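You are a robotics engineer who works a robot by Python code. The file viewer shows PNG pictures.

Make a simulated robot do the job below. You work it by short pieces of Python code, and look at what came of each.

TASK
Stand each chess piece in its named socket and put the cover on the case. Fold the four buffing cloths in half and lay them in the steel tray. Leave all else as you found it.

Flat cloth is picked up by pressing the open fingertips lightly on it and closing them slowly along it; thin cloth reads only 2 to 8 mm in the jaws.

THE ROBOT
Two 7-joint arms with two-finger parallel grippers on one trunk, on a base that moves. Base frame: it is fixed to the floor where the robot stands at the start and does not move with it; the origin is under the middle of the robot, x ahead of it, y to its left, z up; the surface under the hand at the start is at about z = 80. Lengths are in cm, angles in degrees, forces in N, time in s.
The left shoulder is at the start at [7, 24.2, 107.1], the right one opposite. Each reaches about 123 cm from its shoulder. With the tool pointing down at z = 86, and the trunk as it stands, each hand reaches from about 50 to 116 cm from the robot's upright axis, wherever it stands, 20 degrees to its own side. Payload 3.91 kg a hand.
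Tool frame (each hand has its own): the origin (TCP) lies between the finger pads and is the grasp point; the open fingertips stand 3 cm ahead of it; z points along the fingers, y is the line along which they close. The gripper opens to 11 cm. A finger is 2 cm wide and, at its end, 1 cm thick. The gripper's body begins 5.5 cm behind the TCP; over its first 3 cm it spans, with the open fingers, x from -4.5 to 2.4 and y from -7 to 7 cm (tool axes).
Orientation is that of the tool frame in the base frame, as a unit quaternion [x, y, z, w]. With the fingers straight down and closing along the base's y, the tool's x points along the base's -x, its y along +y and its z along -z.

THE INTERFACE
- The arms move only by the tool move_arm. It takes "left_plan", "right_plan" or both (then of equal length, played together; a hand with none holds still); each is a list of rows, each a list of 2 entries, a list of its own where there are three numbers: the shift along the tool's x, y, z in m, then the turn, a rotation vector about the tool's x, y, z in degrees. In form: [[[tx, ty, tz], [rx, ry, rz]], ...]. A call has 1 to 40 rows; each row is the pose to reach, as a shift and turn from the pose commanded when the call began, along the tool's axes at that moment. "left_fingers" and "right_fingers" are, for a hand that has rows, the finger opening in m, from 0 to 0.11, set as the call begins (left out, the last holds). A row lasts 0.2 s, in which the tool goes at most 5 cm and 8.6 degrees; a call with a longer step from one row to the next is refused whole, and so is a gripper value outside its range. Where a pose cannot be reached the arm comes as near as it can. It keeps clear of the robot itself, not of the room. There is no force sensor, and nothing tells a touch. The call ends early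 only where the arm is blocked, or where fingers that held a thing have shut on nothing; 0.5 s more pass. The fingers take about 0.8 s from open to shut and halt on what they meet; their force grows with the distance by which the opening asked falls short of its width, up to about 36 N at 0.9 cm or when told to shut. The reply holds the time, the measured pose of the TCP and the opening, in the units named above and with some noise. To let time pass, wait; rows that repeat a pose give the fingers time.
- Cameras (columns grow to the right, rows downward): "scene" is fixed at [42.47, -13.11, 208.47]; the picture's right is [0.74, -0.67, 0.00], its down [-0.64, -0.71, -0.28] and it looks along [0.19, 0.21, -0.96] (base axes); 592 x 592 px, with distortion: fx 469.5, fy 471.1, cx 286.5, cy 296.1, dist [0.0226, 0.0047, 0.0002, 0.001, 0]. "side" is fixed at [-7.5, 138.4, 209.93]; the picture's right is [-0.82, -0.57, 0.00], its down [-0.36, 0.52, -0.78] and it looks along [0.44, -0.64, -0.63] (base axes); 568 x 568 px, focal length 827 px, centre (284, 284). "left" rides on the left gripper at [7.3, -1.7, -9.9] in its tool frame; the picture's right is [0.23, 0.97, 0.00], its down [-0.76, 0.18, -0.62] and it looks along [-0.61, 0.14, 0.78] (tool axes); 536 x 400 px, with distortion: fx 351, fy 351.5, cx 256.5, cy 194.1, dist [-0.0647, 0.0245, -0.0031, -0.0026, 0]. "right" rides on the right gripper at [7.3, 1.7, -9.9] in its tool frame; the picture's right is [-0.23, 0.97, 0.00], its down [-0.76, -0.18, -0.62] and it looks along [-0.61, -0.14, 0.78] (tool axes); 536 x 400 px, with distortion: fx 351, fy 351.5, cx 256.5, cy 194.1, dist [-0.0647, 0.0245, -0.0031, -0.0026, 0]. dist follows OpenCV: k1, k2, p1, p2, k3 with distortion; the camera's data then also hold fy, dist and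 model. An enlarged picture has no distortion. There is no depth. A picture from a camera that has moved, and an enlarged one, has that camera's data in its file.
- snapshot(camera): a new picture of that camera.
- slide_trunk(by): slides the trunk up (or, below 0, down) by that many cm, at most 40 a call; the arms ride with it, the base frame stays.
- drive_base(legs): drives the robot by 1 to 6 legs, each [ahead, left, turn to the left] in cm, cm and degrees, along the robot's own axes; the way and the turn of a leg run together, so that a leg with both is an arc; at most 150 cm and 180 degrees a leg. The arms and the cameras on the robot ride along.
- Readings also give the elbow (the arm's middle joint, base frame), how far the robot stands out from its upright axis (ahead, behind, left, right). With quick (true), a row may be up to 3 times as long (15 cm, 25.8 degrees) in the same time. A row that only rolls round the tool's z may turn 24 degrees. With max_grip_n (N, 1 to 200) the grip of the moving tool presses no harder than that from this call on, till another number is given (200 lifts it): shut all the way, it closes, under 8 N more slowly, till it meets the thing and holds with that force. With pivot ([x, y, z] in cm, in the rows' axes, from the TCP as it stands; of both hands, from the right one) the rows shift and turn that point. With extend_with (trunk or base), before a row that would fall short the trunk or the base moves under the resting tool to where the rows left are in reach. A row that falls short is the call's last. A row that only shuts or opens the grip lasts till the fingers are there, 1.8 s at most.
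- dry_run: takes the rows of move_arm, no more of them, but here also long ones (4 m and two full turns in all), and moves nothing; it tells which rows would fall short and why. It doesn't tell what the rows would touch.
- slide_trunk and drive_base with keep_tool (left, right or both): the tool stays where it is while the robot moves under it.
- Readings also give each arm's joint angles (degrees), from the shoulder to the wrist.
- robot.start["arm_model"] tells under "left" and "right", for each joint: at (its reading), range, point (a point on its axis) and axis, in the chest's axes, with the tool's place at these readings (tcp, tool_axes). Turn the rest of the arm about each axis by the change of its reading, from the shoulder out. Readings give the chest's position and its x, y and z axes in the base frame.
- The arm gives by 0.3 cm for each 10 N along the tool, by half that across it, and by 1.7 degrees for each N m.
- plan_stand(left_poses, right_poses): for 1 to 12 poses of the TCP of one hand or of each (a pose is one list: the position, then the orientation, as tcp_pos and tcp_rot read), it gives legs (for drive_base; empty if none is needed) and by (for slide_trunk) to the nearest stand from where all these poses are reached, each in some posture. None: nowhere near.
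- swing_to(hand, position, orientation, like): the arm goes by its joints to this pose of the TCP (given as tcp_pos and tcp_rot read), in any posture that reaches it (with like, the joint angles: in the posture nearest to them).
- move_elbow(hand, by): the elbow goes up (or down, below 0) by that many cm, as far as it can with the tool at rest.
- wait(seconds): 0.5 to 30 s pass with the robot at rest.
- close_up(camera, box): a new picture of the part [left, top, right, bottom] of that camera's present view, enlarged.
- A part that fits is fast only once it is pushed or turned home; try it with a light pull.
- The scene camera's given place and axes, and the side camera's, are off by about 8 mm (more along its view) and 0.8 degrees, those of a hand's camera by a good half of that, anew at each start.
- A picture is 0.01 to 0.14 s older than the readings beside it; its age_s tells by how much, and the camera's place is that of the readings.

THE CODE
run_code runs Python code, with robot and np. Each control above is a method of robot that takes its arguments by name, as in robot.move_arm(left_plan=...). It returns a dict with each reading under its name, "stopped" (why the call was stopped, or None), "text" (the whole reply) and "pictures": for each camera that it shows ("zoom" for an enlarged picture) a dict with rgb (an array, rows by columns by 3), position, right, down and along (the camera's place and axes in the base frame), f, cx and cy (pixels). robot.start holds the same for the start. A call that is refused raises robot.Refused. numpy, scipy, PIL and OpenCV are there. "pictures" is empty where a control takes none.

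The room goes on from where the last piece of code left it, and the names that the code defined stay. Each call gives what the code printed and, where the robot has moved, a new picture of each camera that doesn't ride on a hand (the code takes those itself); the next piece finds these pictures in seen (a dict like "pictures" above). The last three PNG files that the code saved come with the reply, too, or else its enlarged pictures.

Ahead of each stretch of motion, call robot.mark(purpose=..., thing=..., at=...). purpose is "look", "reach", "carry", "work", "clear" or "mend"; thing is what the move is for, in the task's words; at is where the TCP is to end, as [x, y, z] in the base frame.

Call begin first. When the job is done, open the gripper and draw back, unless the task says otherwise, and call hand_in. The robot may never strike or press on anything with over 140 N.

Request:
begin()

```text
The code runs in /workdir/runs/start0.
clock: 0.0
left_tcp_pos: [61.39, 46.3, 105.76]
left_tcp_rot: [0.0, 1.0, 0.0, -0.001]
left_opening: 11.0
left_joint angles: [131.2, 75.2, -115.4, 117.4, 105.2, -98.2, 41.0]
left_elbow: [20.9, 75.7, 117.2]
right_tcp_pos: [73.22, -10.46, 109.85]
right_tcp_rot: [0.0, 1.0, -0.001, -0.001]
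right_opening: 11.0
right_joint angles: [108.2, 38.0, -89.0, 103.6, -73.4, 98.1, -113.1]
right_elbow: [49.6, -54.6, 121.2]
trunk travel left (down, up): [-51.6, 42.4]
robot x, y, heading: [0.25, -0.32, -0.1]
stands out: [79.0, 27.0, 85.0, 62.0]
chest position: [0.9, 0.24, 107.07]
chest axes: [[1.0, -0.0001, -0.0084], [0.0001, 1.0, -0.0022], [0.0084, 0.0022, 1.0]]
at 0 s; pictures: scene, side
```

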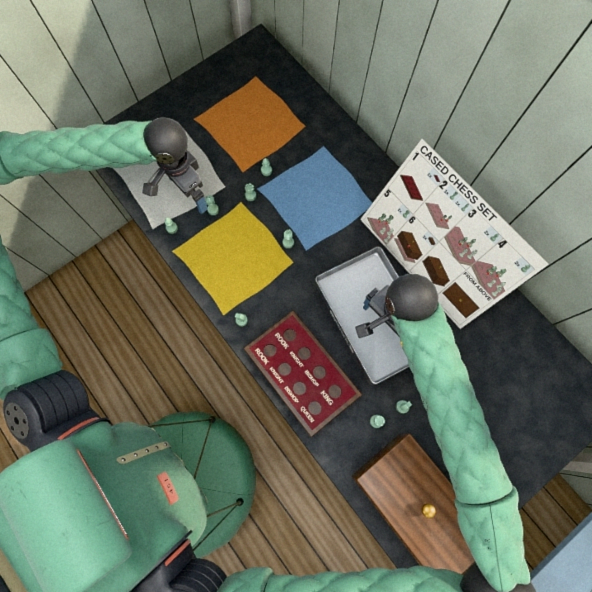

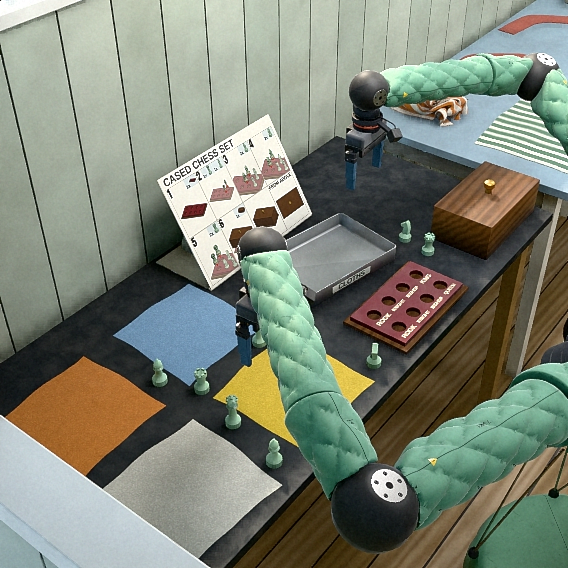

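```python
from PIL import Image
def save(p,name):
    Image.fromarray(p['rgb']).save(name)
print(robot.start.keys())
r=robot.close_up(camera="scene",box=[355,130,555,330]); save(r['pictures']['zoom'],'a.png'); print(r['pictures']['zoom']['rgb'].shape)
r=robot.close_up(camera="side",box=[145,105,325,295]); save(r['pictures']['zoom'],'b.png')
r=robot.close_up(camera="scene",box=[235,300,425,450]); save(r['pictures']['zoom'],'c.png')
print({k:v for k,v in r['pictures']['zoom'].items() if k!='rgb'})
```

```text
dict_keys(['stopped', 'text', 'clock', 'left_tcp_pos', 'left_tcp_rot', 'left_opening', 'left_joint angles', 'left_elbow', 'right_tcp_pos', 'right_tcp_rot', 'right_opening', 'right_joint angles', 'right_elbow', 'trunk travel left (down, up)', 'robot x, y, heading', 'stands out', 'chest position', 'chest axes', 'pictures', 'arm_model'])
(592, 592, 3)
{'position': array([ 42.47, -13.11, 208.47]), 'right': array([ 0.7448, -0.6673,  0.    ]), 'down': array([-0.6402, -0.7146, -0.2819]), 'along': array([ 0.1881,  0.2099, -0.9595]), 'f': 1466.0, 'cx': 160.8, 'cy': 51.1, 'age_s': 0.016}
at 0 s; pictures: a.png, b.png, c.png
```

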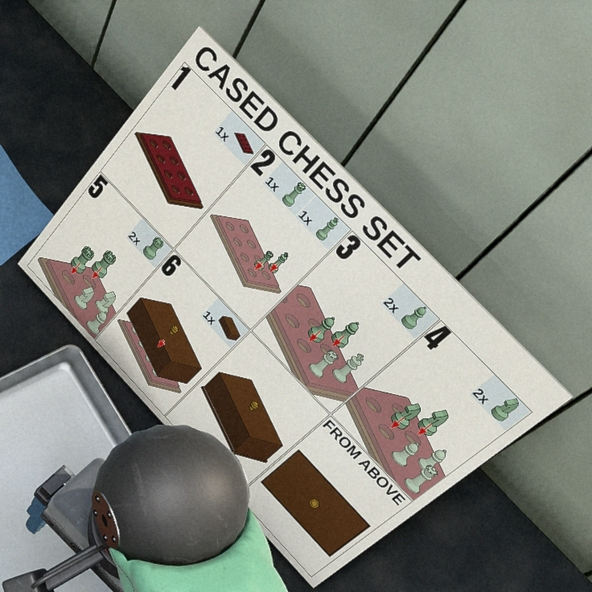

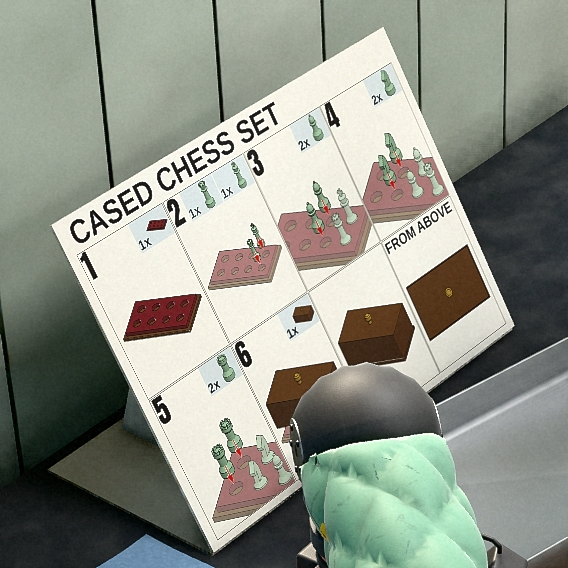

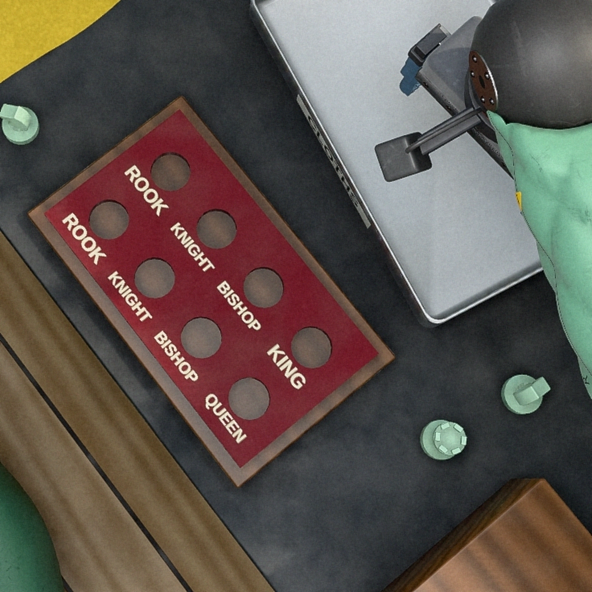

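```python
Z={}
def cu(cam,box,name):
    r=robot.close_up(camera=cam,box=box); p=r['pictures']['zoom']; Z[name]=p; save(p,name+'.png'); return p
cu("side",[140,320,300,480],'s1')
cu("side",[330,200,490,380],'s2')
cu("scene",[155,145,305,295],'t1')
```

```text
at 0 s; pictures: s1.png, s2.png, t1.png
```

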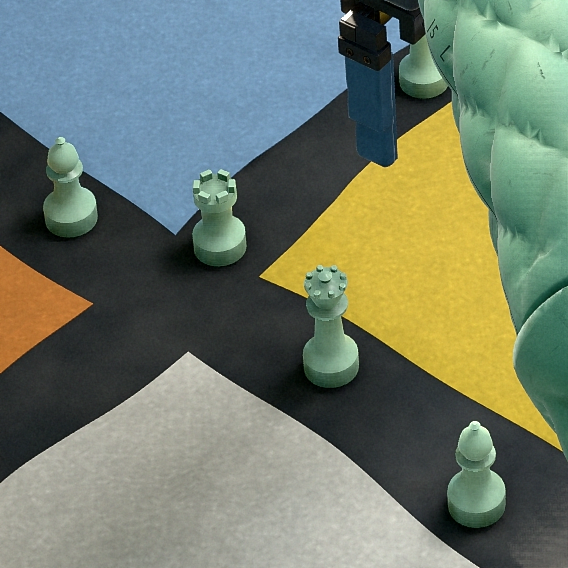

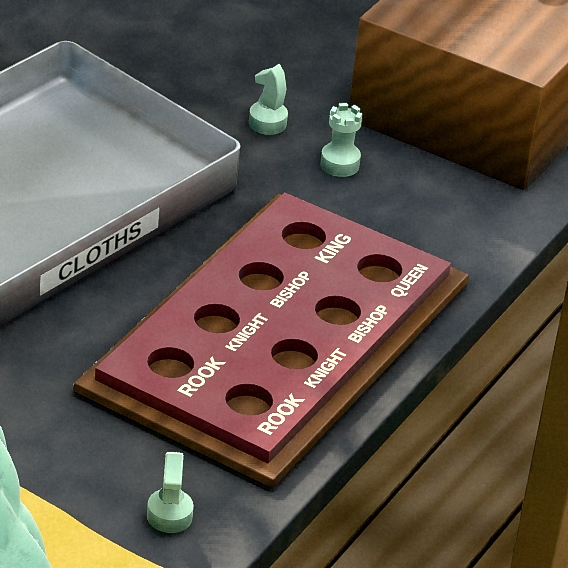

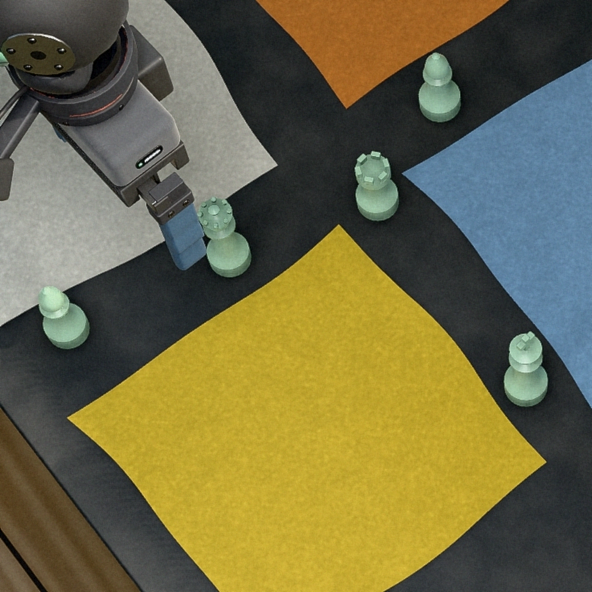

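```python
cu("scene",[430,215,530,315],'k1')
cu("scene",[355,180,455,280],'k2')
cu("side",[215,115,315,215],'k3')
```

```text
at 0 s; pictures: k1.png, k2.png, k3.png
```

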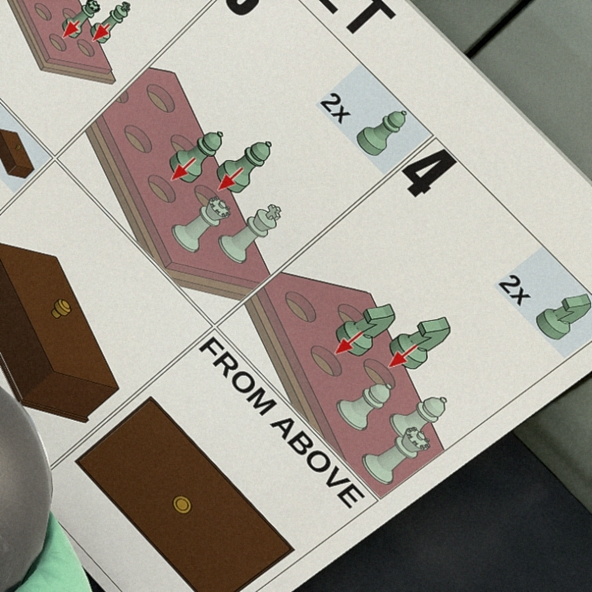

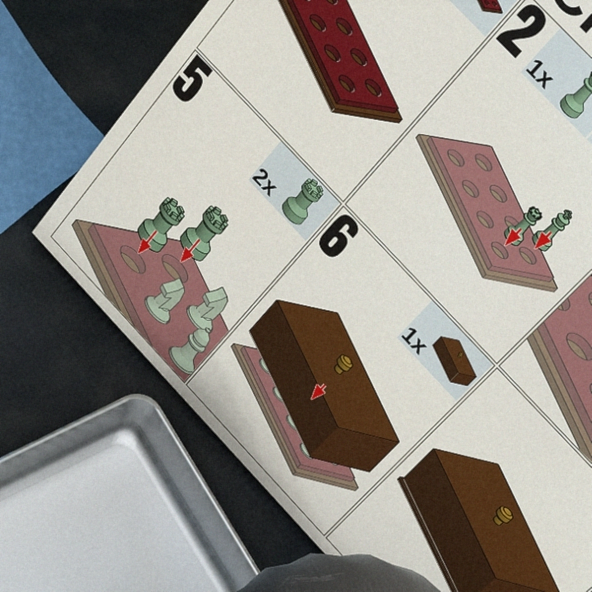

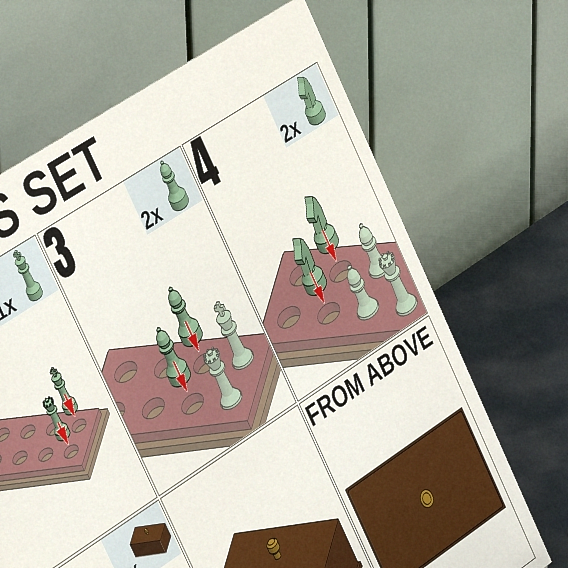

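```python
import cv2
from scipy.spatial.transform import Rotation as Rot
def snap(cam,name=None):
    r=robot.snapshot(camera=cam); p=r['pictures'][cam]
    if name: Z[name]=p; save(p,name+'.png')
    return p
pl=snap('left','L0'); pr=snap('right','R0')
print({k:v for k,v in pl.items() if k!='rgb'})
print({k:v for k,v in pr.items() if k!='rgb'})
print({k:v for k,v in robot.start['pictures']['scene'].items() if k!='rgb'})
print(robot.start['arm_model'])
```

```text
{'position': array([ 54.02,  44.75, 115.72]), 'right': array([-0.228 ,  0.9736,  0.    ]), 'down': array([0.7617, 0.1785, 0.6228]), 'along': array([ 0.6064,  0.1421, -0.7824]), 'f': 351.0, 'cx': 256.5, 'cy': 194.1, 'fy': 351.5, 'dist': array([-0.0647,  0.0245, -0.0031, -0.0026,  0.    ]), 'model': 'radial', 'age_s': 0.025}
{'position': array([ 65.87,  -8.76, 119.76]), 'right': array([ 0.2258,  0.9742, -0.0013]), 'down': array([ 0.7625, -0.1759,  0.6228]), 'along': array([ 0.6064, -0.1417, -0.7824]), 'f': 351.0, 'cx': 256.5, 'cy': 194.1, 'fy': 351.5, 'dist': array([-0.0647,  0.0245, -0.0031, -0.0026,  0.    ]), 'model': 'radial', 'age_s': 0.024}
{'position': array([ 42.47, -13.11, 208.47]), 'right': array([ 0.7448, -0.6673,  0.    ]), 'down': array([-0.6402, -0.7146, -0.2819]), 'along': array([ 0.1881,  0.2099, -0.9595]), 'f': 469.5, 'cx': 286.5, 'cy': 296.1, 'fy': 471.1, 'dist': array([0.0226, 0.0047, 0.0002, 0.001 , 0.    ]), 'model': 'radial', 'age_s': 0.016}
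{'left': {'at': [131.16, 75.22, -115.4, 117.42, 105.18, -98.16, 41.0], 'range': [[-66.0, 170.0], [-23.0, 147.0], [-147.0, 147.0], [2.0, 144.0], [-164.0, 164.0], [-115.0, 115.0], [-172.0, 172.0]], 'point': [[6.1, 15.35, 0.16], [6.1, 24.01, 0.18], [9.19, 39.69, 2.96], [19.89, 75.42, 10.42], [34.02, 67.83, 13.84], [59.29, 45.76, 18.97], [59.38, 45.78, 13.47]], 'axis': [[0.0, -1.0, -0.0022], [-0.6644, -0.0017, 0.7473], [-0.1906, -0.9665, -0.1716], [0.2902, 0.1115, -0.9504], [-0.7447, 0.6501, -0.1511], [-0.656, -0.7546, -0.0133], [-0.0157, -0.004, 0.9999]], 'slides': [False, False, False, False, False, False, False], 'tcp': [59.59, 45.84, -0.02], 'tool_axes': [[-0.9999, 0.0002, -0.0157], [0.0001, 1.0, 0.004], [0.0157, 0.004, -0.9999]]}, 'right': {'at': [108.21, 38.03, -89.04, 103.63, -73.42, 98.1, -113.11], 'range': [[-66.0, 170.0], [-23.0, 147.0], [-147.0, 147.0], [2.0, 144.0], [-164.0, 164.0], [-115.0, 115.0], [-172.0, 172.0]], 'point': [[6.1, -15.83, 0.09], [6.1, -24.49, 0.07], [18.21, -34.49, 4.14], [48.6, -54.91, 14.44], [57.97, -41.91, 17.93], [71.07, -11.01, 23.01], [71.15, -10.99, 17.51]], 'axis': [[0.0, -1.0, -0.0022], [0.3204, 0.0021, -0.9473], [0.7462, -0.6166, 0.251], [-0.3301, -0.0153, 0.9438], [0.386, 0.9103, 0.1497], [-0.9198, 0.3922, -0.013], [0.0155, 0.0031, -0.9999]], 'slides': [False, False, False, False, False, False, False], 'tcp': [71.36, -10.95, 4.02], 'tool_axes': [[-0.9999, -0.0004, -0.0155], [-0.0005, 1.0, 0.0031], [0.0155, 0.0031, -0.9999]]}}
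at 0 s; pictures: L0.png, R0.png
```

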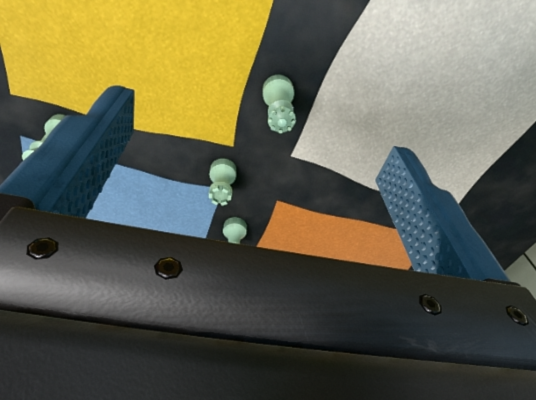

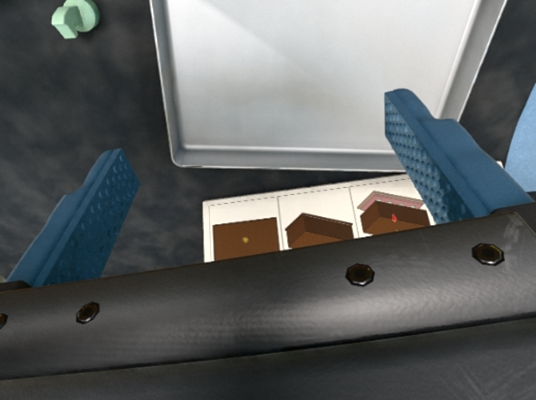

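```python
def Rm(p): 
    R=np.array([p['right'],p['down'],p['along']],float)
    U,S,Vt=np.linalg.svd(R); return U@Vt
def Kd(p):
    K=np.array([[p['f'],0,p['cx']],[0,p.get('fy',p['f']),p['cy']],[0,0,1.]])
    return K,np.array(p.get('dist',np.zeros(5)),float)
def ray(p,uv):
    K,d=Kd(p)
    n=cv2.undistortPointsIter(np.array(uv,float).reshape(-1,1,2),K,d,None,None,(cv2.TERM_CRITERIA_COUNT|cv2.TERM_CRITERIA_EPS,50,1e-9)).reshape(-1,2)
    v=np.c_[n,np.ones(len(n))]@Rm(p)
    return v/np.linalg.norm(v,axis=1,keepdims=True)
def onz(p,uv,z):
    v=ray(p,uv); o=np.array(p['position'],float)
    X=o+v*((z-o[2])/v[:,2])[:,None]
    return X[0] if np.ndim(uv)==1 else X
def proj(p,X):
    K,d=Kd(p); Xc=(np.array(X,float).reshape(-1,3)-p['position'])@Rm(p).T
    uv,_=cv2.projectPoints(Xc,np.zeros(3),np.zeros(3),K,d); uv=uv.reshape(-1,2)
    return uv[0] if np.ndim(X)==1 else uv
def tri(obs):
    A=np.zeros((3,3));b=np.zeros(3)
    for p,uv in obs:
        v=ray(p,uv)[0];M=np.eye(3)-np.outer(v,v);A+=M;b+=M@p['position']
    X=np.linalg.solve(A,b)
    res=[np.linalg.norm(np.cross(ray(p,uv)[0],X-p['position'])) for p,uv in obs]
    return X,np.round(res,2)
np.set_printoptions(precision=2,suppress=True,linewidth=160)
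cu("scene",[235,300,425,450],'c')
P={
'yel_corner':[('t1',(339,225)),('s1',(260,276)),('L0',(234,146))],
'blue_corner':[('t1',(402,174)),('s1',(176,235)),('L0',(216,206))],
'or_corner':[('t1',(346,108)),('s1',(94,303)),('L0',(277,201))],
'gr_corner':[('t1',(277,165)),('s1',(188,352)),('L0',(291,155))],
'queen_top':[('t1',(215,207)),('s1',(326,274))],
'bishA_top':[('t1',(437,57)),('s1',(61,141))],
'bishB_top':[('t1',(45,290)),('s1',(475,425))],
'sock_king':[('c',(311,347)),('s2',(304,235))],
'sock_queen':[('c',(249,398)),('s2',(380,268))],
'sock_rookF':[('c',(170,172)),('s2',(171,362))],
'sock_rookN':[('c',(109,219)),('s2',(249,398))],
}
for k,v in P.items(): print(k,*tri([(Z[n],uv) for n,uv in v[:2]]), *(tri([(Z[n],uv) for n,uv in (v[0],v[2])]) if len(v)>2 else ''), *(tri([(Z[n],uv) for n,uv in (v[1],v[2])]) if len(v)>2 else ''))
```

```text
yel_corner [76.03 46.13 78.87] [1.39 1.39] [77.69 47.47 76.61] [0.39 0.39] [74.3  46.96 80.38] [0.66 0.66]
blue_corner [82.54 46.24 78.75] [1.41 1.41] [83.42 46.07 81.29] [0.41 0.41] [81.58 46.68 81.04] [1.88 1.88]
or_corner [82.97 53.47 78.88] [1.45 1.45] [85.08 55.19 76.56] [0.17 0.17] [81.18 54.04 80.24] [0.67 0.67]
gr_corner [75.78 53.3  78.84] [1.4 1.4] [77.78 55.27 75.67] [0.34 0.34] [74.25 53.8  79.95] [0.63 0.63]
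queen_top [68.06 49.53 86.86] [1.44 1.44]
bishA_top [88.79 48.78 85.48] [1.4 1.4]
bishB_top [55.03 53.18 85.85] [1.33 1.33]
sock_king [ 58.3  -13.78  81.21] [1.14 1.14]
sock_queen [ 51.46 -13.37  81.21] [1.15 1.15]
sock_rookF [59.44  5.52 81.25] [1.19 1.19]
sock_rookN [52.65  5.95 81.37] [1.21 1.21]
at 0 s; pictures: c.png
```

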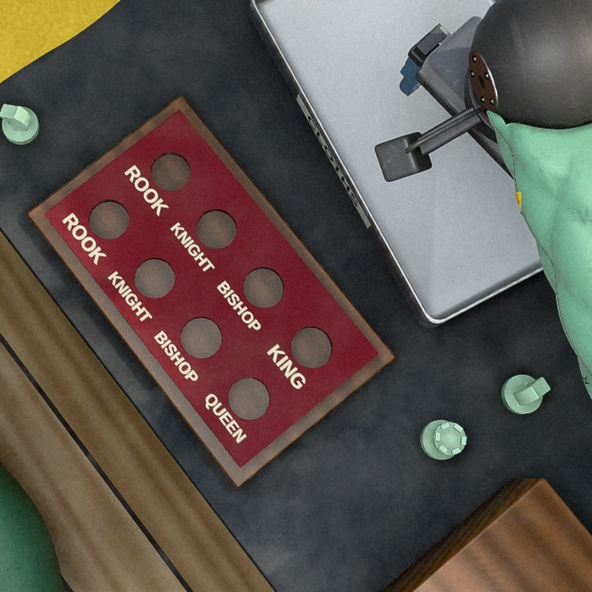

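```python
cu("side",[320,110,420,210],'g1')
cu("side",[200,280,300,380],'g2')
cu("scene",[340,265,440,365],'g3')
```

```text
at 0 s; pictures: g1.png, g2.png, g3.png
```

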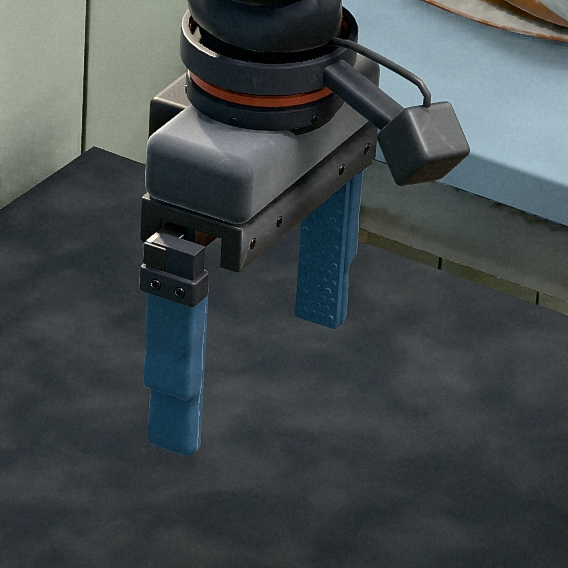

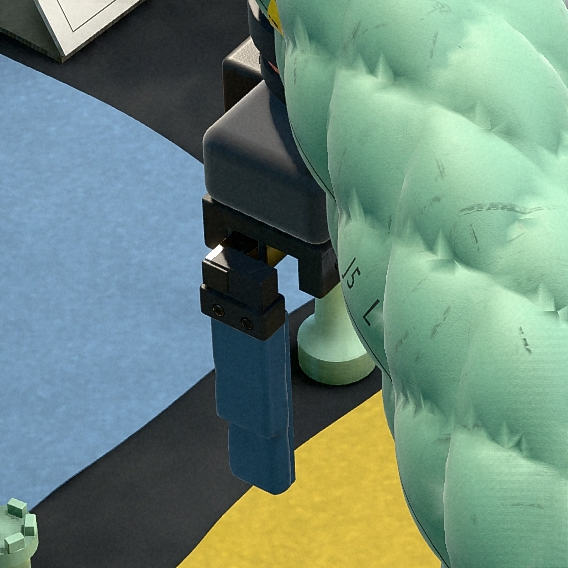

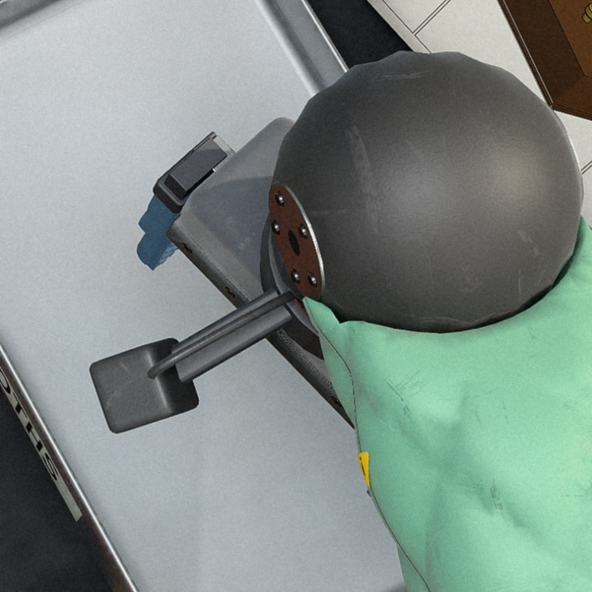

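```python
S0=robot.start
def pose(r,h): return np.array(r[h+'_tcp_pos'],float),Rot.from_quat(r[h+'_tcp_rot'])
def tool2base(r,h,x):
    p,R=pose(r,h); return p+R.apply(x)
tips=[(sx*1,sy*y,3) for sx in(-1,1) for sy in(-1,1) for y in (5.5,6.5)]
def overlay(p,pts,name,col=(255,0,0),scale=1):
    im=p['rgb'].copy()
    if scale!=1: im=cv2.resize(im,None,fx=scale,fy=scale,interpolation=cv2.INTER_CUBIC)
    for uv in np.atleast_2d(proj(p,np.array(pts))):
        q=(uv+.5)*scale-.5
        if np.all(np.abs(q)<1e4): cv2.circle(im,(int(round(q[0])),int(round(q[1]))),2,col,-1)
    Image.fromarray(im).save(name)
for n,h in(('g1','right'),('g2','left'),('g3','right'),('t1','left'),('L0','left'),('R0','right')):
    print(n); 
    for t in tips: print('  ',t,proj(Z[n],tool2base(S0,h,t)))
cu("scene",[150,150,250,250],'g4')
cu("left",[70,60,190,180],'g5')
cu("left",[350,120,470,240],'g6')
for n in('g4','g5','g6'):
    print(n)
    for t in tips: print('  ',t,proj(Z[n],tool2base(S0,'left',t)))
```

```text
g1
   (-1, -5.5, 3) [270.85 295.29]
   (-1, -6.5, 3) [282.64 285.27]
   (-1, 5.5, 3) [136.05 409.88]
   (-1, 6.5, 3) [123.31 420.71]
   (1, -5.5, 3) [311.91 309.05]
   (1, -6.5, 3) [323.62 298.94]
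   (1, 5.5, 3) [178.   424.67]
   (1, 6.5, 3) [165.33 435.6 ]
g2
   (-1, -5.5, 3) [411.65 240.86]
   (-1, -6.5, 3) [428.42 224.87]
   (-1, 5.5, 3) [218.02 425.57]
   (-1, 6.5, 3) [199.54 443.2 ]
   (1, -5.5, 3) [459.72 263.  ]
   (1, -6.5, 3) [476.38 246.83]
   (1, 5.5, 3) [267.18 449.79]
   (1, 6.5, 3) [248.8  467.62]
g3
   (-1, -5.5, 3) [375.72 465.01]
   (-1, -6.5, 3) [395.29 485.  ]
   (-1, 5.5, 3) [165.66 250.43]
   (-1, 6.5, 3) [147.02 231.4 ]
   (1, -5.5, 3) [337.73 500.88]
   (1, -6.5, 3) [357.29 521.02]
   (1, 5.5, 3) [127.75 284.73]
   (1, 6.5, 3) [109.13 265.56]
t1
   (-1, -5.5, 3) [182.35 252.75]
   (-1, -6.5, 3) [192.38 263.53]
   (-1, 5.5, 3) [ 74.33 136.7 ]
   (-1, 6.5, 3) [ 64.71 126.38]
   (1, -5.5, 3) [157.46 272.06]
   (1, -6.5, 3) [167.48 282.91]
   (1, 5.5, 3) [ 49.58 155.26]
   (1, 6.5, 3) [ 39.98 144.87]
L0
   (-1, -5.5, 3) [119.59 136.62]
   (-1, -6.5, 3) [ 95.32 131.9 ]
   (-1, 5.5, 3) [362.93 184.45]
   (-1, 6.5, 3) [382.38 188.31]
   (1, -5.5, 3) [119.32  92.15]
   (1, -6.5, 3) [92.91 86.68]
   (1, 5.5, 3) [381.76 148.36]
   (1, 6.5, 3) [402.46 152.96]
R0
   (-1, -5.5, 3) [145.84 185.23]
   (-1, -6.5, 3) [126.15 189.07]
   (-1, 5.5, 3) [389.07 138.03]
   (-1, 6.5, 3) [413.02 133.4 ]
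   (1, -5.5, 3) [126.54 148.95]
   (1, -6.5, 3) [105.57 153.5 ]
   (1, 5.5, 3) [389.04  93.72]
   (1, 6.5, 3) [415.1   88.41]
g4
   (-1, -5.5, 3) [303.08 349.42]
   (-1, -6.5, 3) [318.14 365.59]
   (-1, 5.5, 3) [140.91 175.21]
   (-1, 6.5, 3) [126.48 159.71]
   (1, -5.5, 3) [265.71 378.4 ]
   (1, -6.5, 3) [280.75 394.69]
   (1, 5.5, 3) [103.76 203.08]
   (1, 6.5, 3) [ 89.35 187.48]
g5
   (-1, -5.5, 3) [236.22 253.79]
   (-1, -6.5, 3) [155.49 237.96]
   (-1, 5.5, 3) [1030.97  409.57]
   (-1, 6.5, 3) [1095.69  422.25]
   (1, -5.5, 3) [234.42 108.04]
   (1, -6.5, 3) [146.28  89.21]
   (1, 5.5, 3) [1093.78  291.64]
   (1, 6.5, 3) [1163.11  306.45]
g6
   (-1, -5.5, 3) [-680.14   57.06]
   (-1, -6.5, 3) [-760.24   41.36]
   (-1, 5.5, 3) [108.32 211.61]
   (-1, 6.5, 3) [172.52 224.2 ]
   (1, -5.5, 3) [-681.93  -87.53]
   (1, -6.5, 3) [-769.38 -106.21]
   (1, 5.5, 3) [170.63  94.62]
   (1, 6.5, 3) [239.41 109.31]
at 0 s; pictures: g4.png, g5.png, g6.png
```

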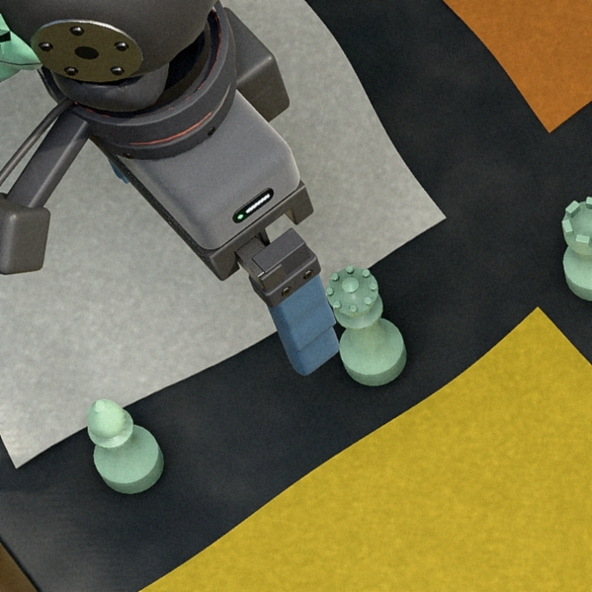

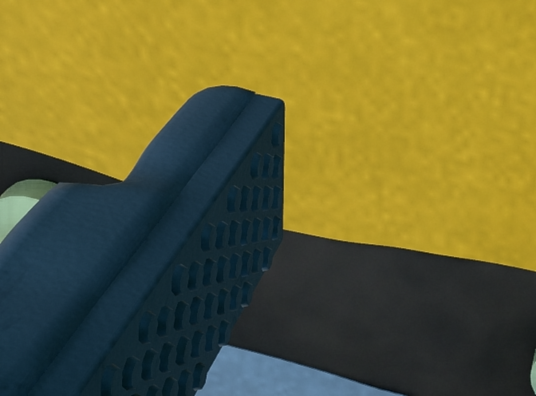

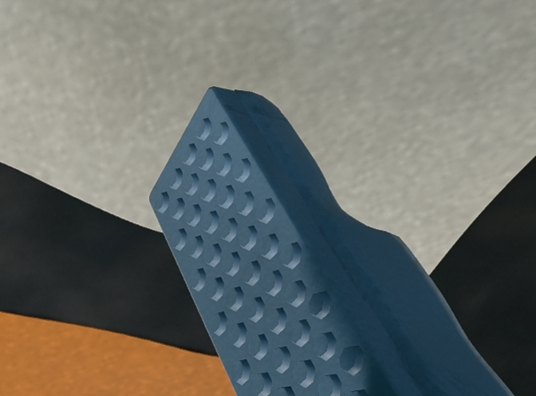

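```python
cu("right",[60,120,180,240],'g7')
cu("right",[350,60,470,180],'g8')
cu("left",[180,60,340,240],'g9')
for n in('g7','g8'):
    print(n)
    for t in tips: print('  ',t,proj(Z[n],tool2base(S0,'right',t)))
```

```text
g7
   (-1, -5.5, 3) [355.59 214.36]
   (-1, -6.5, 3) [290.64 226.98]
   (-1, 5.5, 3) [1152.11   59.63]
   (-1, 6.5, 3) [1232.92   43.93]
   (1, -5.5, 3) [291.87  96.07]
   (1, -6.5, 3) [222.28 110.8 ]
   (1, 5.5, 3) [1153.25  -86.27]
   (1, 6.5, 3) [1241.47 -104.95]
g8
   (-1, -5.5, 3) [-593.4   412.39]
   (-1, -6.5, 3) [-657.6   424.86]
   (-1, 5.5, 3) [194.04 259.42]
   (-1, 6.5, 3) [273.92 243.9 ]
   (1, -5.5, 3) [-656.39  295.44]
   (1, -6.5, 3) [-725.18  310.01]
   (1, 5.5, 3) [195.17 115.18]
   (1, 6.5, 3) [282.38  96.72]
at 0 s; pictures: g7.png, g8.png, g9.png
```

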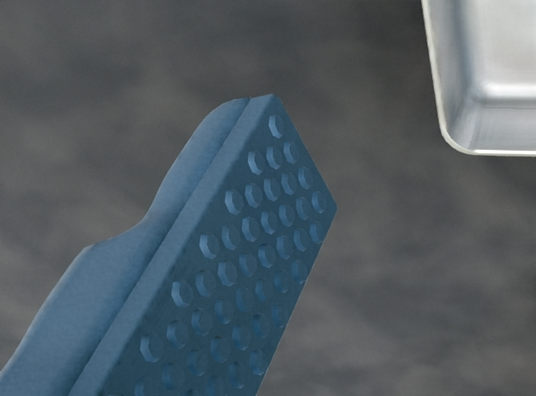

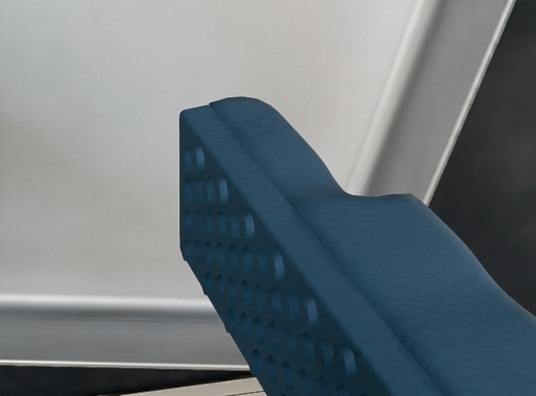

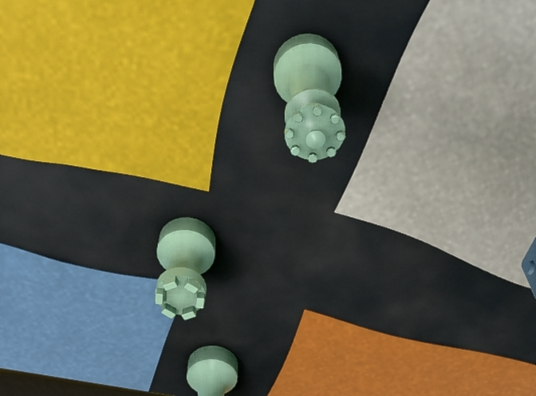

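```python
cu("scene",[100,60,320,280],'u1')
cu("side",[0,330,290,568],'u2')
cu("scene",[160,135,400,375],'u3')
```

```text
at 0 s; pictures: u1.png, u2.png, u3.png
```

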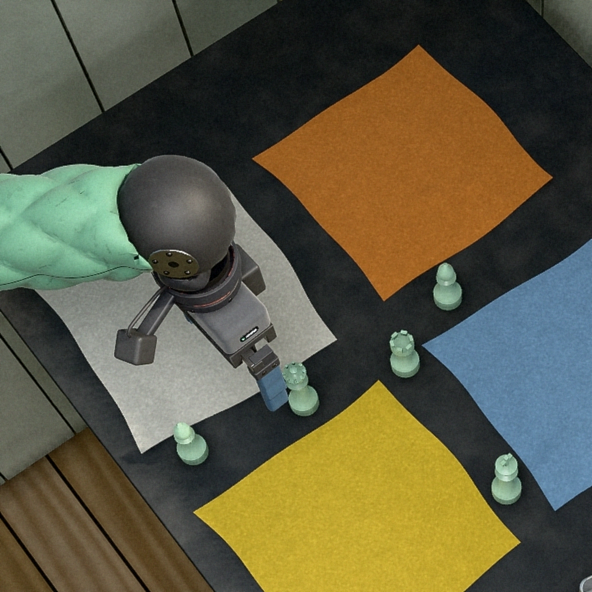

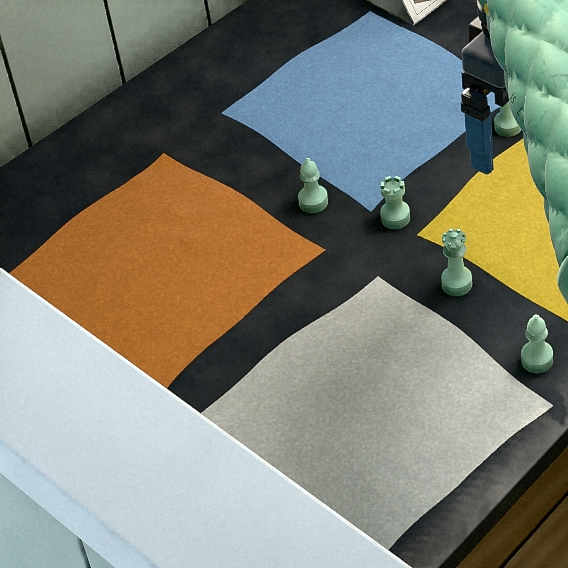

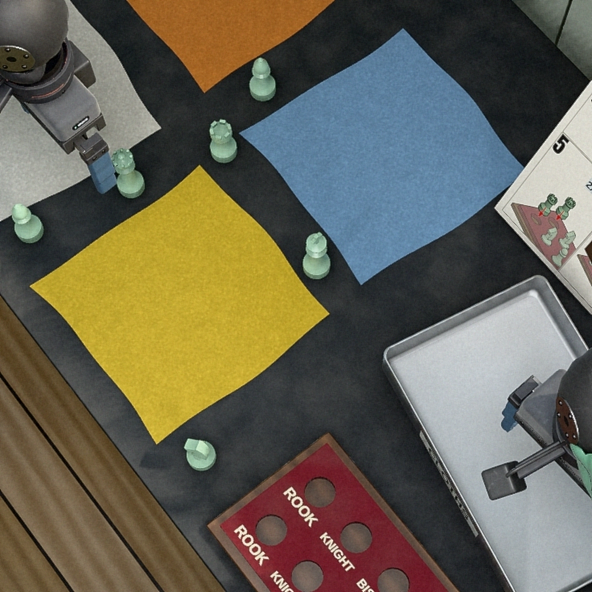

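```python
cu("scene",[340,420,512,592],'v1')
cu("side",[420,140,560,280],'v2')
cu("side",[265,190,415,340],'v3')
```

```text
at 0 s; pictures: v1.png, v2.png, v3.png
```

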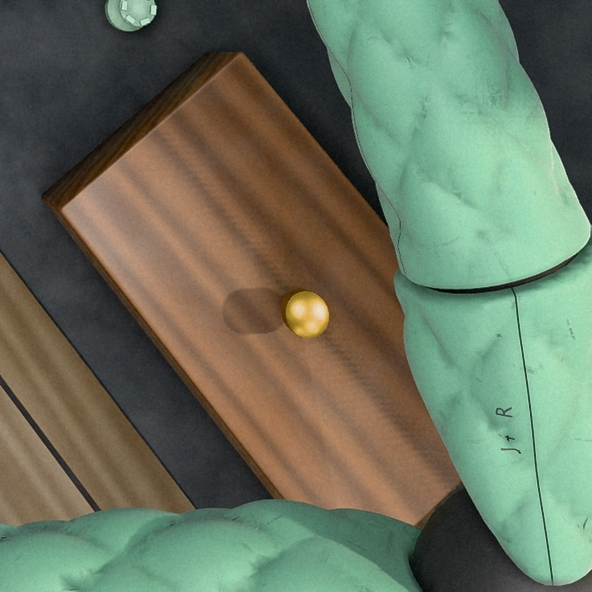

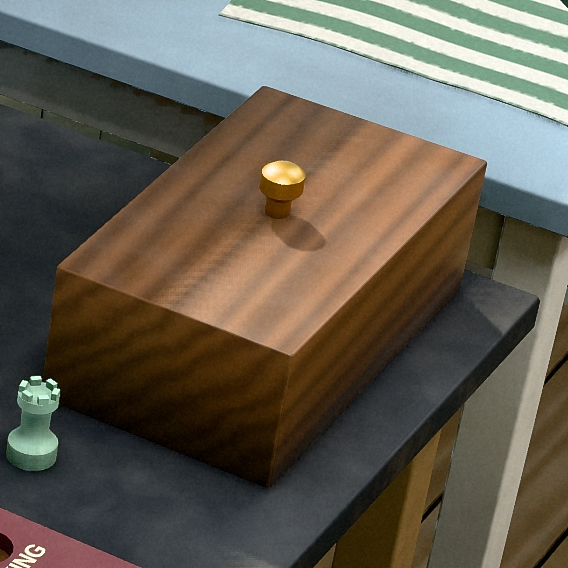

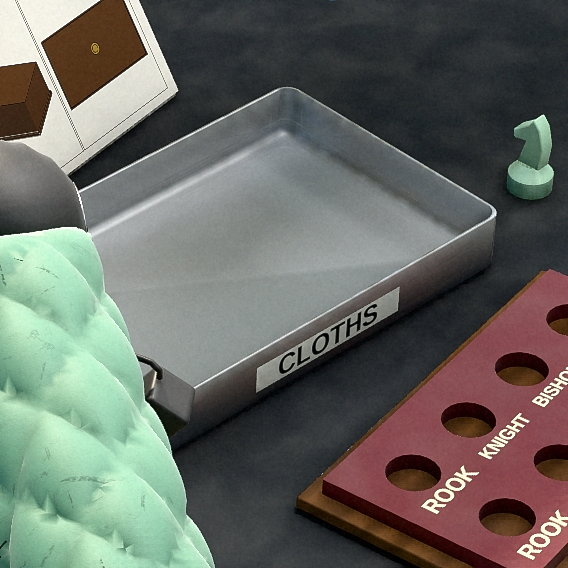

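```python
from scipy.optimize import least_squares
CAM={}
for n in 'c t1 k1 k2 g3 g4 u1 u3 v1'.split(): CAM[n]='scene'
for n in 's1 s2 k3 g1 g2 u2 v2 v3'.split(): CAM[n]='side'
for n in 'L0 g5 g6 g9'.split(): CAM[n]='left'
for n in 'R0 g7 g8'.split(): CAM[n]='right'
def cu(cam,box,name):
    r=robot.close_up(camera=cam,box=box); p=r['pictures']['zoom']; Z[name]=p; CAM[name]=cam; save(p,name+'.png'); return p
def snap(cam,name):
    r=robot.snapshot(camera=cam); p=r['pictures'][cam]; Z[name]=p; CAM[name]=cam; save(p,name+'.png'); return p
D={c:np.zeros(6) for c in('scene','side','left','right')}
def corr(p,d):
    R=Rm(p); q=dict(p); q['position']=np.array(p['position'],float)+d[:3]@R
    R2=Rot.from_rotvec(np.radians(d[3:])).as_matrix().T@R
    q['right'],q['down'],q['along']=R2; return q
def C(n): return corr(Z[n],D[CAM[n]])
# free points: name -> (plane group or None, observations)
PT={
'yel1':('T',[('t1',(339,225)),('s1',(260,276)),('g9',(209,190.5))]),
'blue1':('T',[('t1',(402,174)),('s1',(176,235))]),
'or1':('T',[('t1',(346,108)),('s1',(94,303)),('g9',(304,310))]),
'gr1':('T',[('t1',(277,165)),('s1',(188,352)),('g9',(334.5,212))]),
'or2':('T',[('u1',(553,177)),('u2',(164,153))]),
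'gr2':('T',[('g4',(16,468)),('u2',(553,406))]),
'blue2':('T',[('u3',(403,28)),('u2',(222,113))]),
'yel2':('T',[('t1',(546,462)),('L0',(10,94))]),
'queen_top':(None,[('g4',(351,285)),('s1',(326,275)),('g9',(316,139))]),
'bishA_top':(None,[('t1',(437,57)),('s1',(61,141))]),
'bishB_top':(None,[('g4',(100,406)),('s1',(475,425))]),
'rookA_top':(None,[('t1',(372,167)),('s1',(214.5,183)),('g9',(180.5,300))]),
'rookB_top':(None,[('c',(451,437)),('s2',(345,111))]),
'sock_king':('S',[('c',(311,347)),('s2',(304,235))]),
'sock_queen':('S',[('c',(249,398)),('s2',(380,268))]),
'sock_rookF':('S',[('c',(170,172)),('s2',(171,362))]),
'sock_rookN':('S',[('c',(109,219)),('s2',(249,398))]),
'cov1':('C',[('v1',(243,54)),('v2',(57,267))]),
'cov2':('C',[('v1',(61,210)),('v2',(292,355))]),
'knob':(None,[('v1',(307,314)),('v2',(283,172))]),
'cardknob':(None,[('k1',(182,505)),('k3',(427,498)),('R0',(245.5,239.5))]),
}
KN=[ # known: picture, hand, tool point, uv, sigma px
('g5','left',(1,-5.5,3),(285,99),2),('g5','left',(-1,-5.5,3),(283,235),4),('g6','left',(1,5.5,3),(212,85),2),('g6','left',(-1,5.5,3),(149,200),2),
('g7','right',(1,-5.5,3),(273,93),2),('g7','right',(-1,-5.5,3),(337,209),2),('g8','right',(1,5.5,3),(180,110),2),('g8','right',(-1,5.5,3),(180,249),3),
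('g1','right',(-1,-5.5,3),(295,316),2),('g1','right',(1,-5.5,3),(335,329),2),('g1','right',(0,6.5,3),(170,450),3),
('g2','left',(0,6.5,3),(254,486),3),
('g3','right',(1,5.5,3),(152,270),3),
('g4','left',(0,-6.5,3),(321,364),3),
]
KNW=[(n,tool2base(S0,h,t),uv,s) for n,h,t,uv,s in KN]
cams=['scene','side','left','right']
def solveBA(verbose=True):
    names=list(PT); groups=sorted({g for g,_ in PT.values() if g})
    X0=[]
    for n in names:
        g,ob=PT[n]; X0.append(tri([(C(a),uv) for a,uv in ob])[0])
    gz=[np.mean([X0[i][2] for i,n in enumerate(names) if PT[n][0]==g]) for g in groups]
    x0=np.r_[np.concatenate([D[c] for c in cams]),gz,np.ravel(X0)]
    used={a for g,ob in PT.values() for a,_ in ob}|{k[0] for k in KNW}
    def f(x,lab=None):
        d={c:x[6*i:6*i+6] for i,c in enumerate(cams)}; gz=dict(zip(groups,x[24:24+len(groups)])); X=x[24+len(groups):].reshape(-1,3)
        cc={a:corr(Z[a],d[CAM[a]]) for a in used}; r=[]
        for c in cams:
            s=(0.6,0.6) if c in('scene','side') else (0.3,0.35)
            r+=list(d[c][:3]/s[0])+list(d[c][3:]/s[1])
        for n,Xi in zip(names,X):
            g,ob=PT[n]
            if g: r.append((Xi[2]-gz[g])/0.08)
            for a,uv in ob:
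                e=(proj(cc[a],Xi)-uv); 
                sg=1.5
                if CAM[a] in('left','right'): sg=np.hypot(1.2,0.07*cc[a]['f']/np.linalg.norm(Xi-cc[a]['position']))
                r+=list(e/sg)
                if lab is not None: lab.append((n,a,e))
        for a,Xk,uv,s in KNW:
            e=proj(cc[a],Xk)-uv; r+=list(e/s)
            if lab is not None: lab.append(('known',a,e))
        return np.array(r)
    sol=least_squares(f,x0,loss='soft_l1',f_scale=2)
    x=sol.x
    for i,c in enumerate(cams): D[c]=x[6*i:6*i+6]
    W=dict(zip(names,x[24+len(groups):].reshape(-1,3)))
    if verbose:
        lab=[];f(x,lab)
        for l in lab:
            if np.abs(l[2]).max()>2: print(l)
        print(D,dict(zip(groups,x[24:24+len(groups)])))
        for n in names: print(n,W[n])
    return W
W=solveBA()
```

```text
('known', 'g5', array([0.14, 8.46]))
('known', 'g8', array([-0.13,  5.1 ]))
('known', 'g3', array([-0.91,  2.6 ]))
{'scene': array([-0.12,  0.23,  0.36, -0.17, -0.38, -0.23]), 'side': array([-0.08, -0.26,  0.27,  0.23, -0.31,  0.41]), 'left': array([-0.56,  0.13, -0.07, -0.06, -0.08,  0.02]), 'right': array([ 0.22,  0.06,  0.09,  0.02, -0.01,  0.03])} {'C': np.float64(90.08171579682104), 'S': np.float64(82.28384332293534), 'T': np.float64(79.95774260503848)}
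yel1 [75.71 46.36 79.96]
blue1 [82.14 46.49 79.94]
or1 [82.6  53.64 79.97]
gr1 [75.46 53.45 79.94]
or2 [107.98  52.85  79.98]
gr2 [50.46 56.93 79.96]
blue2 [107.3   43.92  79.96]
yel2 [74.7  21.46 79.96]
queen_top [67.74 49.66 87.68]
bishA_top [88.34 49.02 86.56]
bishB_top [54.97 53.18 86.63]
rookA_top [79.14 45.82 85.44]
rookB_top [ 61.45 -25.91  85.48]
sock_king [ 58.28 -13.2   82.28]
sock_queen [ 51.51 -12.81  82.28]
sock_rookF [59.38  5.93 82.28]
sock_rookN [52.66  6.31 82.29]
cov1 [ 63.88 -32.48  90.06]
cov2 [ 47.35 -31.46  90.1 ]
knob [ 54.78 -46.05  93.28]
cardknob [ 99.51 -18.02  85.91]
at 0 s; pictures: none, as the robot has not moved
```

```python
def ortho(p,x0,x1,y0,y1,z,s,name=None,grid=5):
    # up = +x, left = +y
    H=int((x1-x0)*s);Wd=int((y1-y0)*s)
    xs=x1-(np.arange(H)+.5)/s; ys=y1-(np.arange(Wd)+.5)/s
    G=np.stack([np.repeat(xs,Wd),np.tile(ys,H),np.full(H*Wd,z)],1)
    uv=proj(p,G).reshape(H,Wd,2).astype(np.float32)
    im=cv2.remap(p['rgb'],uv[...,0],uv[...,1],cv2.INTER_CUBIC)
    raw=im.copy()
    if grid:
        ov=im.copy()
        for x in np.arange(np.ceil(x0/grid)*grid,x1,grid):
            v=int((x1-x)*s);cv2.line(ov,(0,v),(Wd,v),(255,255,255),1)
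        for y in np.arange(np.ceil(y0/grid)*grid,y1,grid):
            u=int((y1-y)*s);cv2.line(ov,(u,0),(u,H),(255,255,255),1)
        im=cv2.addWeighted(ov,.3,im,.7,0)
        for x in np.arange(np.ceil(x0/grid)*grid,x1,grid): cv2.putText(im,'%g'%x,(2,int((x1-x)*s)-2),0,.4,(0,255,255),1)
        for y in np.arange(np.ceil(y0/grid)*grid,y1,grid): cv2.putText(im,'%g'%y,(int((y1-y)*s)+2,12),0,.4,(0,255,255),1)
    if name: Image.fromarray(im).save(name)
    return raw
snap('scene','sc0');snap('side','sd0')
ortho(C('sc0'),35,125,-70,100,80,7,'o1.png',10)
for n,pts in (('u1',[(419,44),(553,177),(384,301),(252,158),(337,340),(141,453),(193,512),(379,380),(520,542),(422,345),(555,510)]),('u3',[(157,444),(30,286),(403,28),(361,284)]),('u2',[(369,12)])):
    print(n);print(onz(C(n),pts,80))
print('tray rim', tri([(C('c'),(432,324)),(C('v3'),(495,213))]), tri([(C('R0'),(175,165)),(C('v3'),(287,88))]))
```

```text
u1
[[108.47  77.8   80.  ]
 [108.    52.97  80.  ]
 [ 82.57  53.61  80.  ]
 [ 83.18  78.62  80.  ]
 [ 75.41  53.34  80.  ]
 [ 50.47  56.97  80.  ]
 [ 50.49  47.64  80.  ]
 [ 75.74  46.35  80.  ]
 [ 74.69  21.49  80.  ]
 [ 82.17  46.47  80.  ]
 [ 79.98  21.73  80.  ]]
u3
[[ 49.57  22.7   80.  ]
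 [ 50.55  47.59  80.  ]
 [107.31  43.93  80.  ]
 [ 80.    21.73  80.  ]]
u2
[[104.98  19.36  80.  ]]
tray rim (array([ 66.99, -18.48,  84.16]), array([0.11, 0.11])) (array([ 86.87, -23.69,  84.07]), array([0.1, 0.1]))
at 0 s; pictures: sc0.png, sd0.png, o1.png
```

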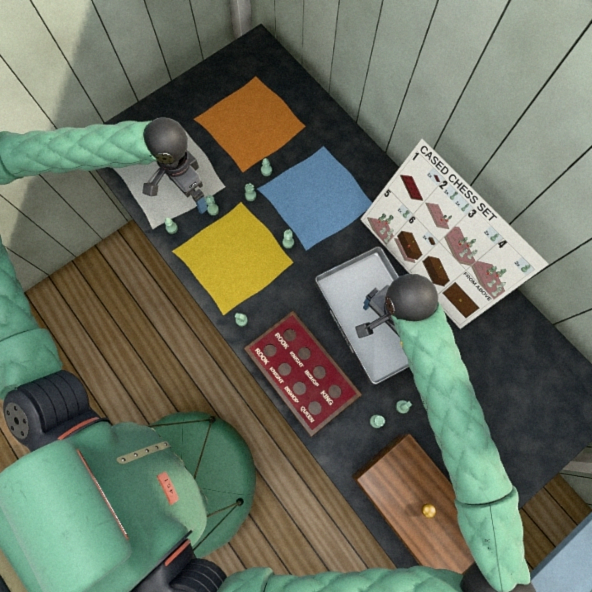

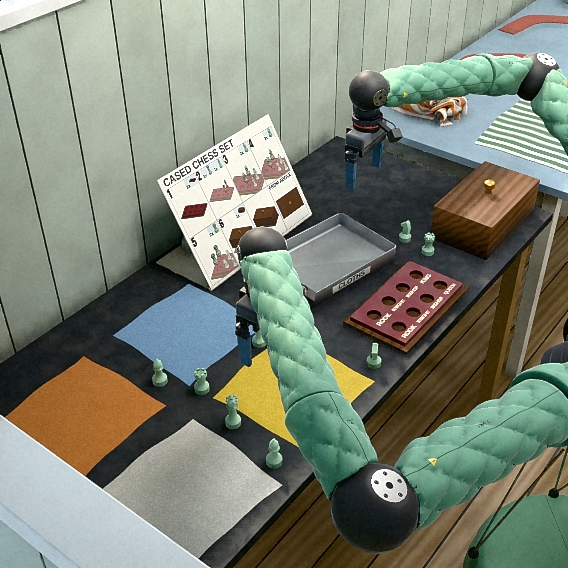

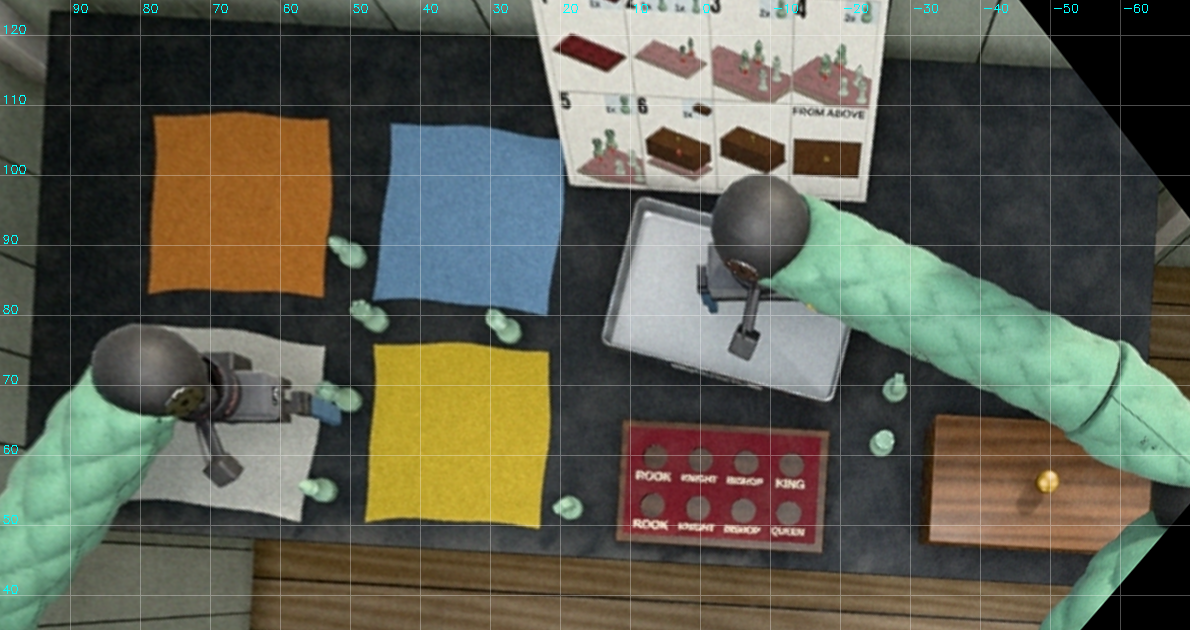

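```python
PC={'king':(77.0,26.9),'queen':(67.74,49.66),'bishA':(88.34,49.02),'bishB':(54.97,53.18),'rookA':(79.14,45.82),'rookB':(61.45,-25.91),'knA':(52.3,18.3),'knB':(69.2,-27.3)}
def profile(p,xy,s=30,hw=3.5,z0=78.5,z1=91):
    # picture rectified on the vertical plane through the axis, facing the camera
    v=np.array([xy[0],xy[1]])-p['position'][:2]; v/=np.linalg.norm(v); t=np.array([v[1],-v[0],0])
    H=int((z1-z0)*s);Wd=int(2*hw*s)
    zs=z1-(np.arange(H)+.5)/s; us=-hw+(np.arange(Wd)+.5)/s
    G=np.array([xy[0],xy[1],0])+np.tile(us,H)[:,None]*t+np.repeat(zs,Wd)[:,None]*np.array([0,0,1.])
    uv=proj(p,G).reshape(H,Wd,2).astype(np.float32)
    im=cv2.remap(p['rgb'],uv[...,0],uv[...,1],cv2.INTER_CUBIC); ov=im.copy()
    for z in range(int(np.ceil(z0)),int(z1)+1):
        y=int((z1-z)*s);cv2.line(ov,(0,y),(Wd,y),(255,0,0),1);cv2.putText(im,str(z),(0,y-1),0,.35,(255,255,0),1)
    for u in range(-3,4): cv2.line(ov,(int((u+hw)*s),0),(int((u+hw)*s),H),(255,0,0),1)
    return cv2.addWeighted(ov,.35,im,.65,0)
def around(cam,X,half,name):
    base=C({'scene':'sc0','side':'sd0'}[cam]); u,v=proj(base,np.array(X,float)); n=base['rgb'].shape[0]
    u=min(max(u,half),n-half);v=min(max(v,half),n-half)
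    r=robot.close_up(camera=cam,box=[int(u-half),int(v-half),int(u+half),int(v+half)]); Z[name]=r['pictures']['zoom'];CAM[name]=cam; return C(name)
ims=[profile(around('side',[*xy,84],48,'ps_'+k),xy,40,3) for k,xy in PC.items()]
Image.fromarray(np.vstack([np.hstack(ims[:4]),np.hstack(ims[4:])])).save('prof.png')
ims=[]
for k,xy in PC.items():
    p=around('scene',[*xy,83],48,'pt_'+k); im=ortho(p,xy[0]-4,xy[0]+4,xy[1]-4,xy[1]+4,81.2,30,None,0)
    cv2.circle(im,(120,120),int(1.7*30),(255,0,0),1); ims.append(im)
Image.fromarray(np.vstack([np.hstack(ims[:4]),np.hstack(ims[4:])])).save('tops.png')
a=cu('scene',[465,245,535,315],'k5')['rgb'];b=cu('scene',[355,195,415,255],'k6')['rgb']
Image.fromarray(np.hstack([np.array(Image.fromarray(x).rotate(52,Image.BICUBIC)) for x in(a,b)])).save('kn.png')
import os
for f in('prof.png','tops.png','kn.png'): Image.open(f).save(f)
```

```text
at 0 s; pictures: prof.png, tops.png, kn.png
```

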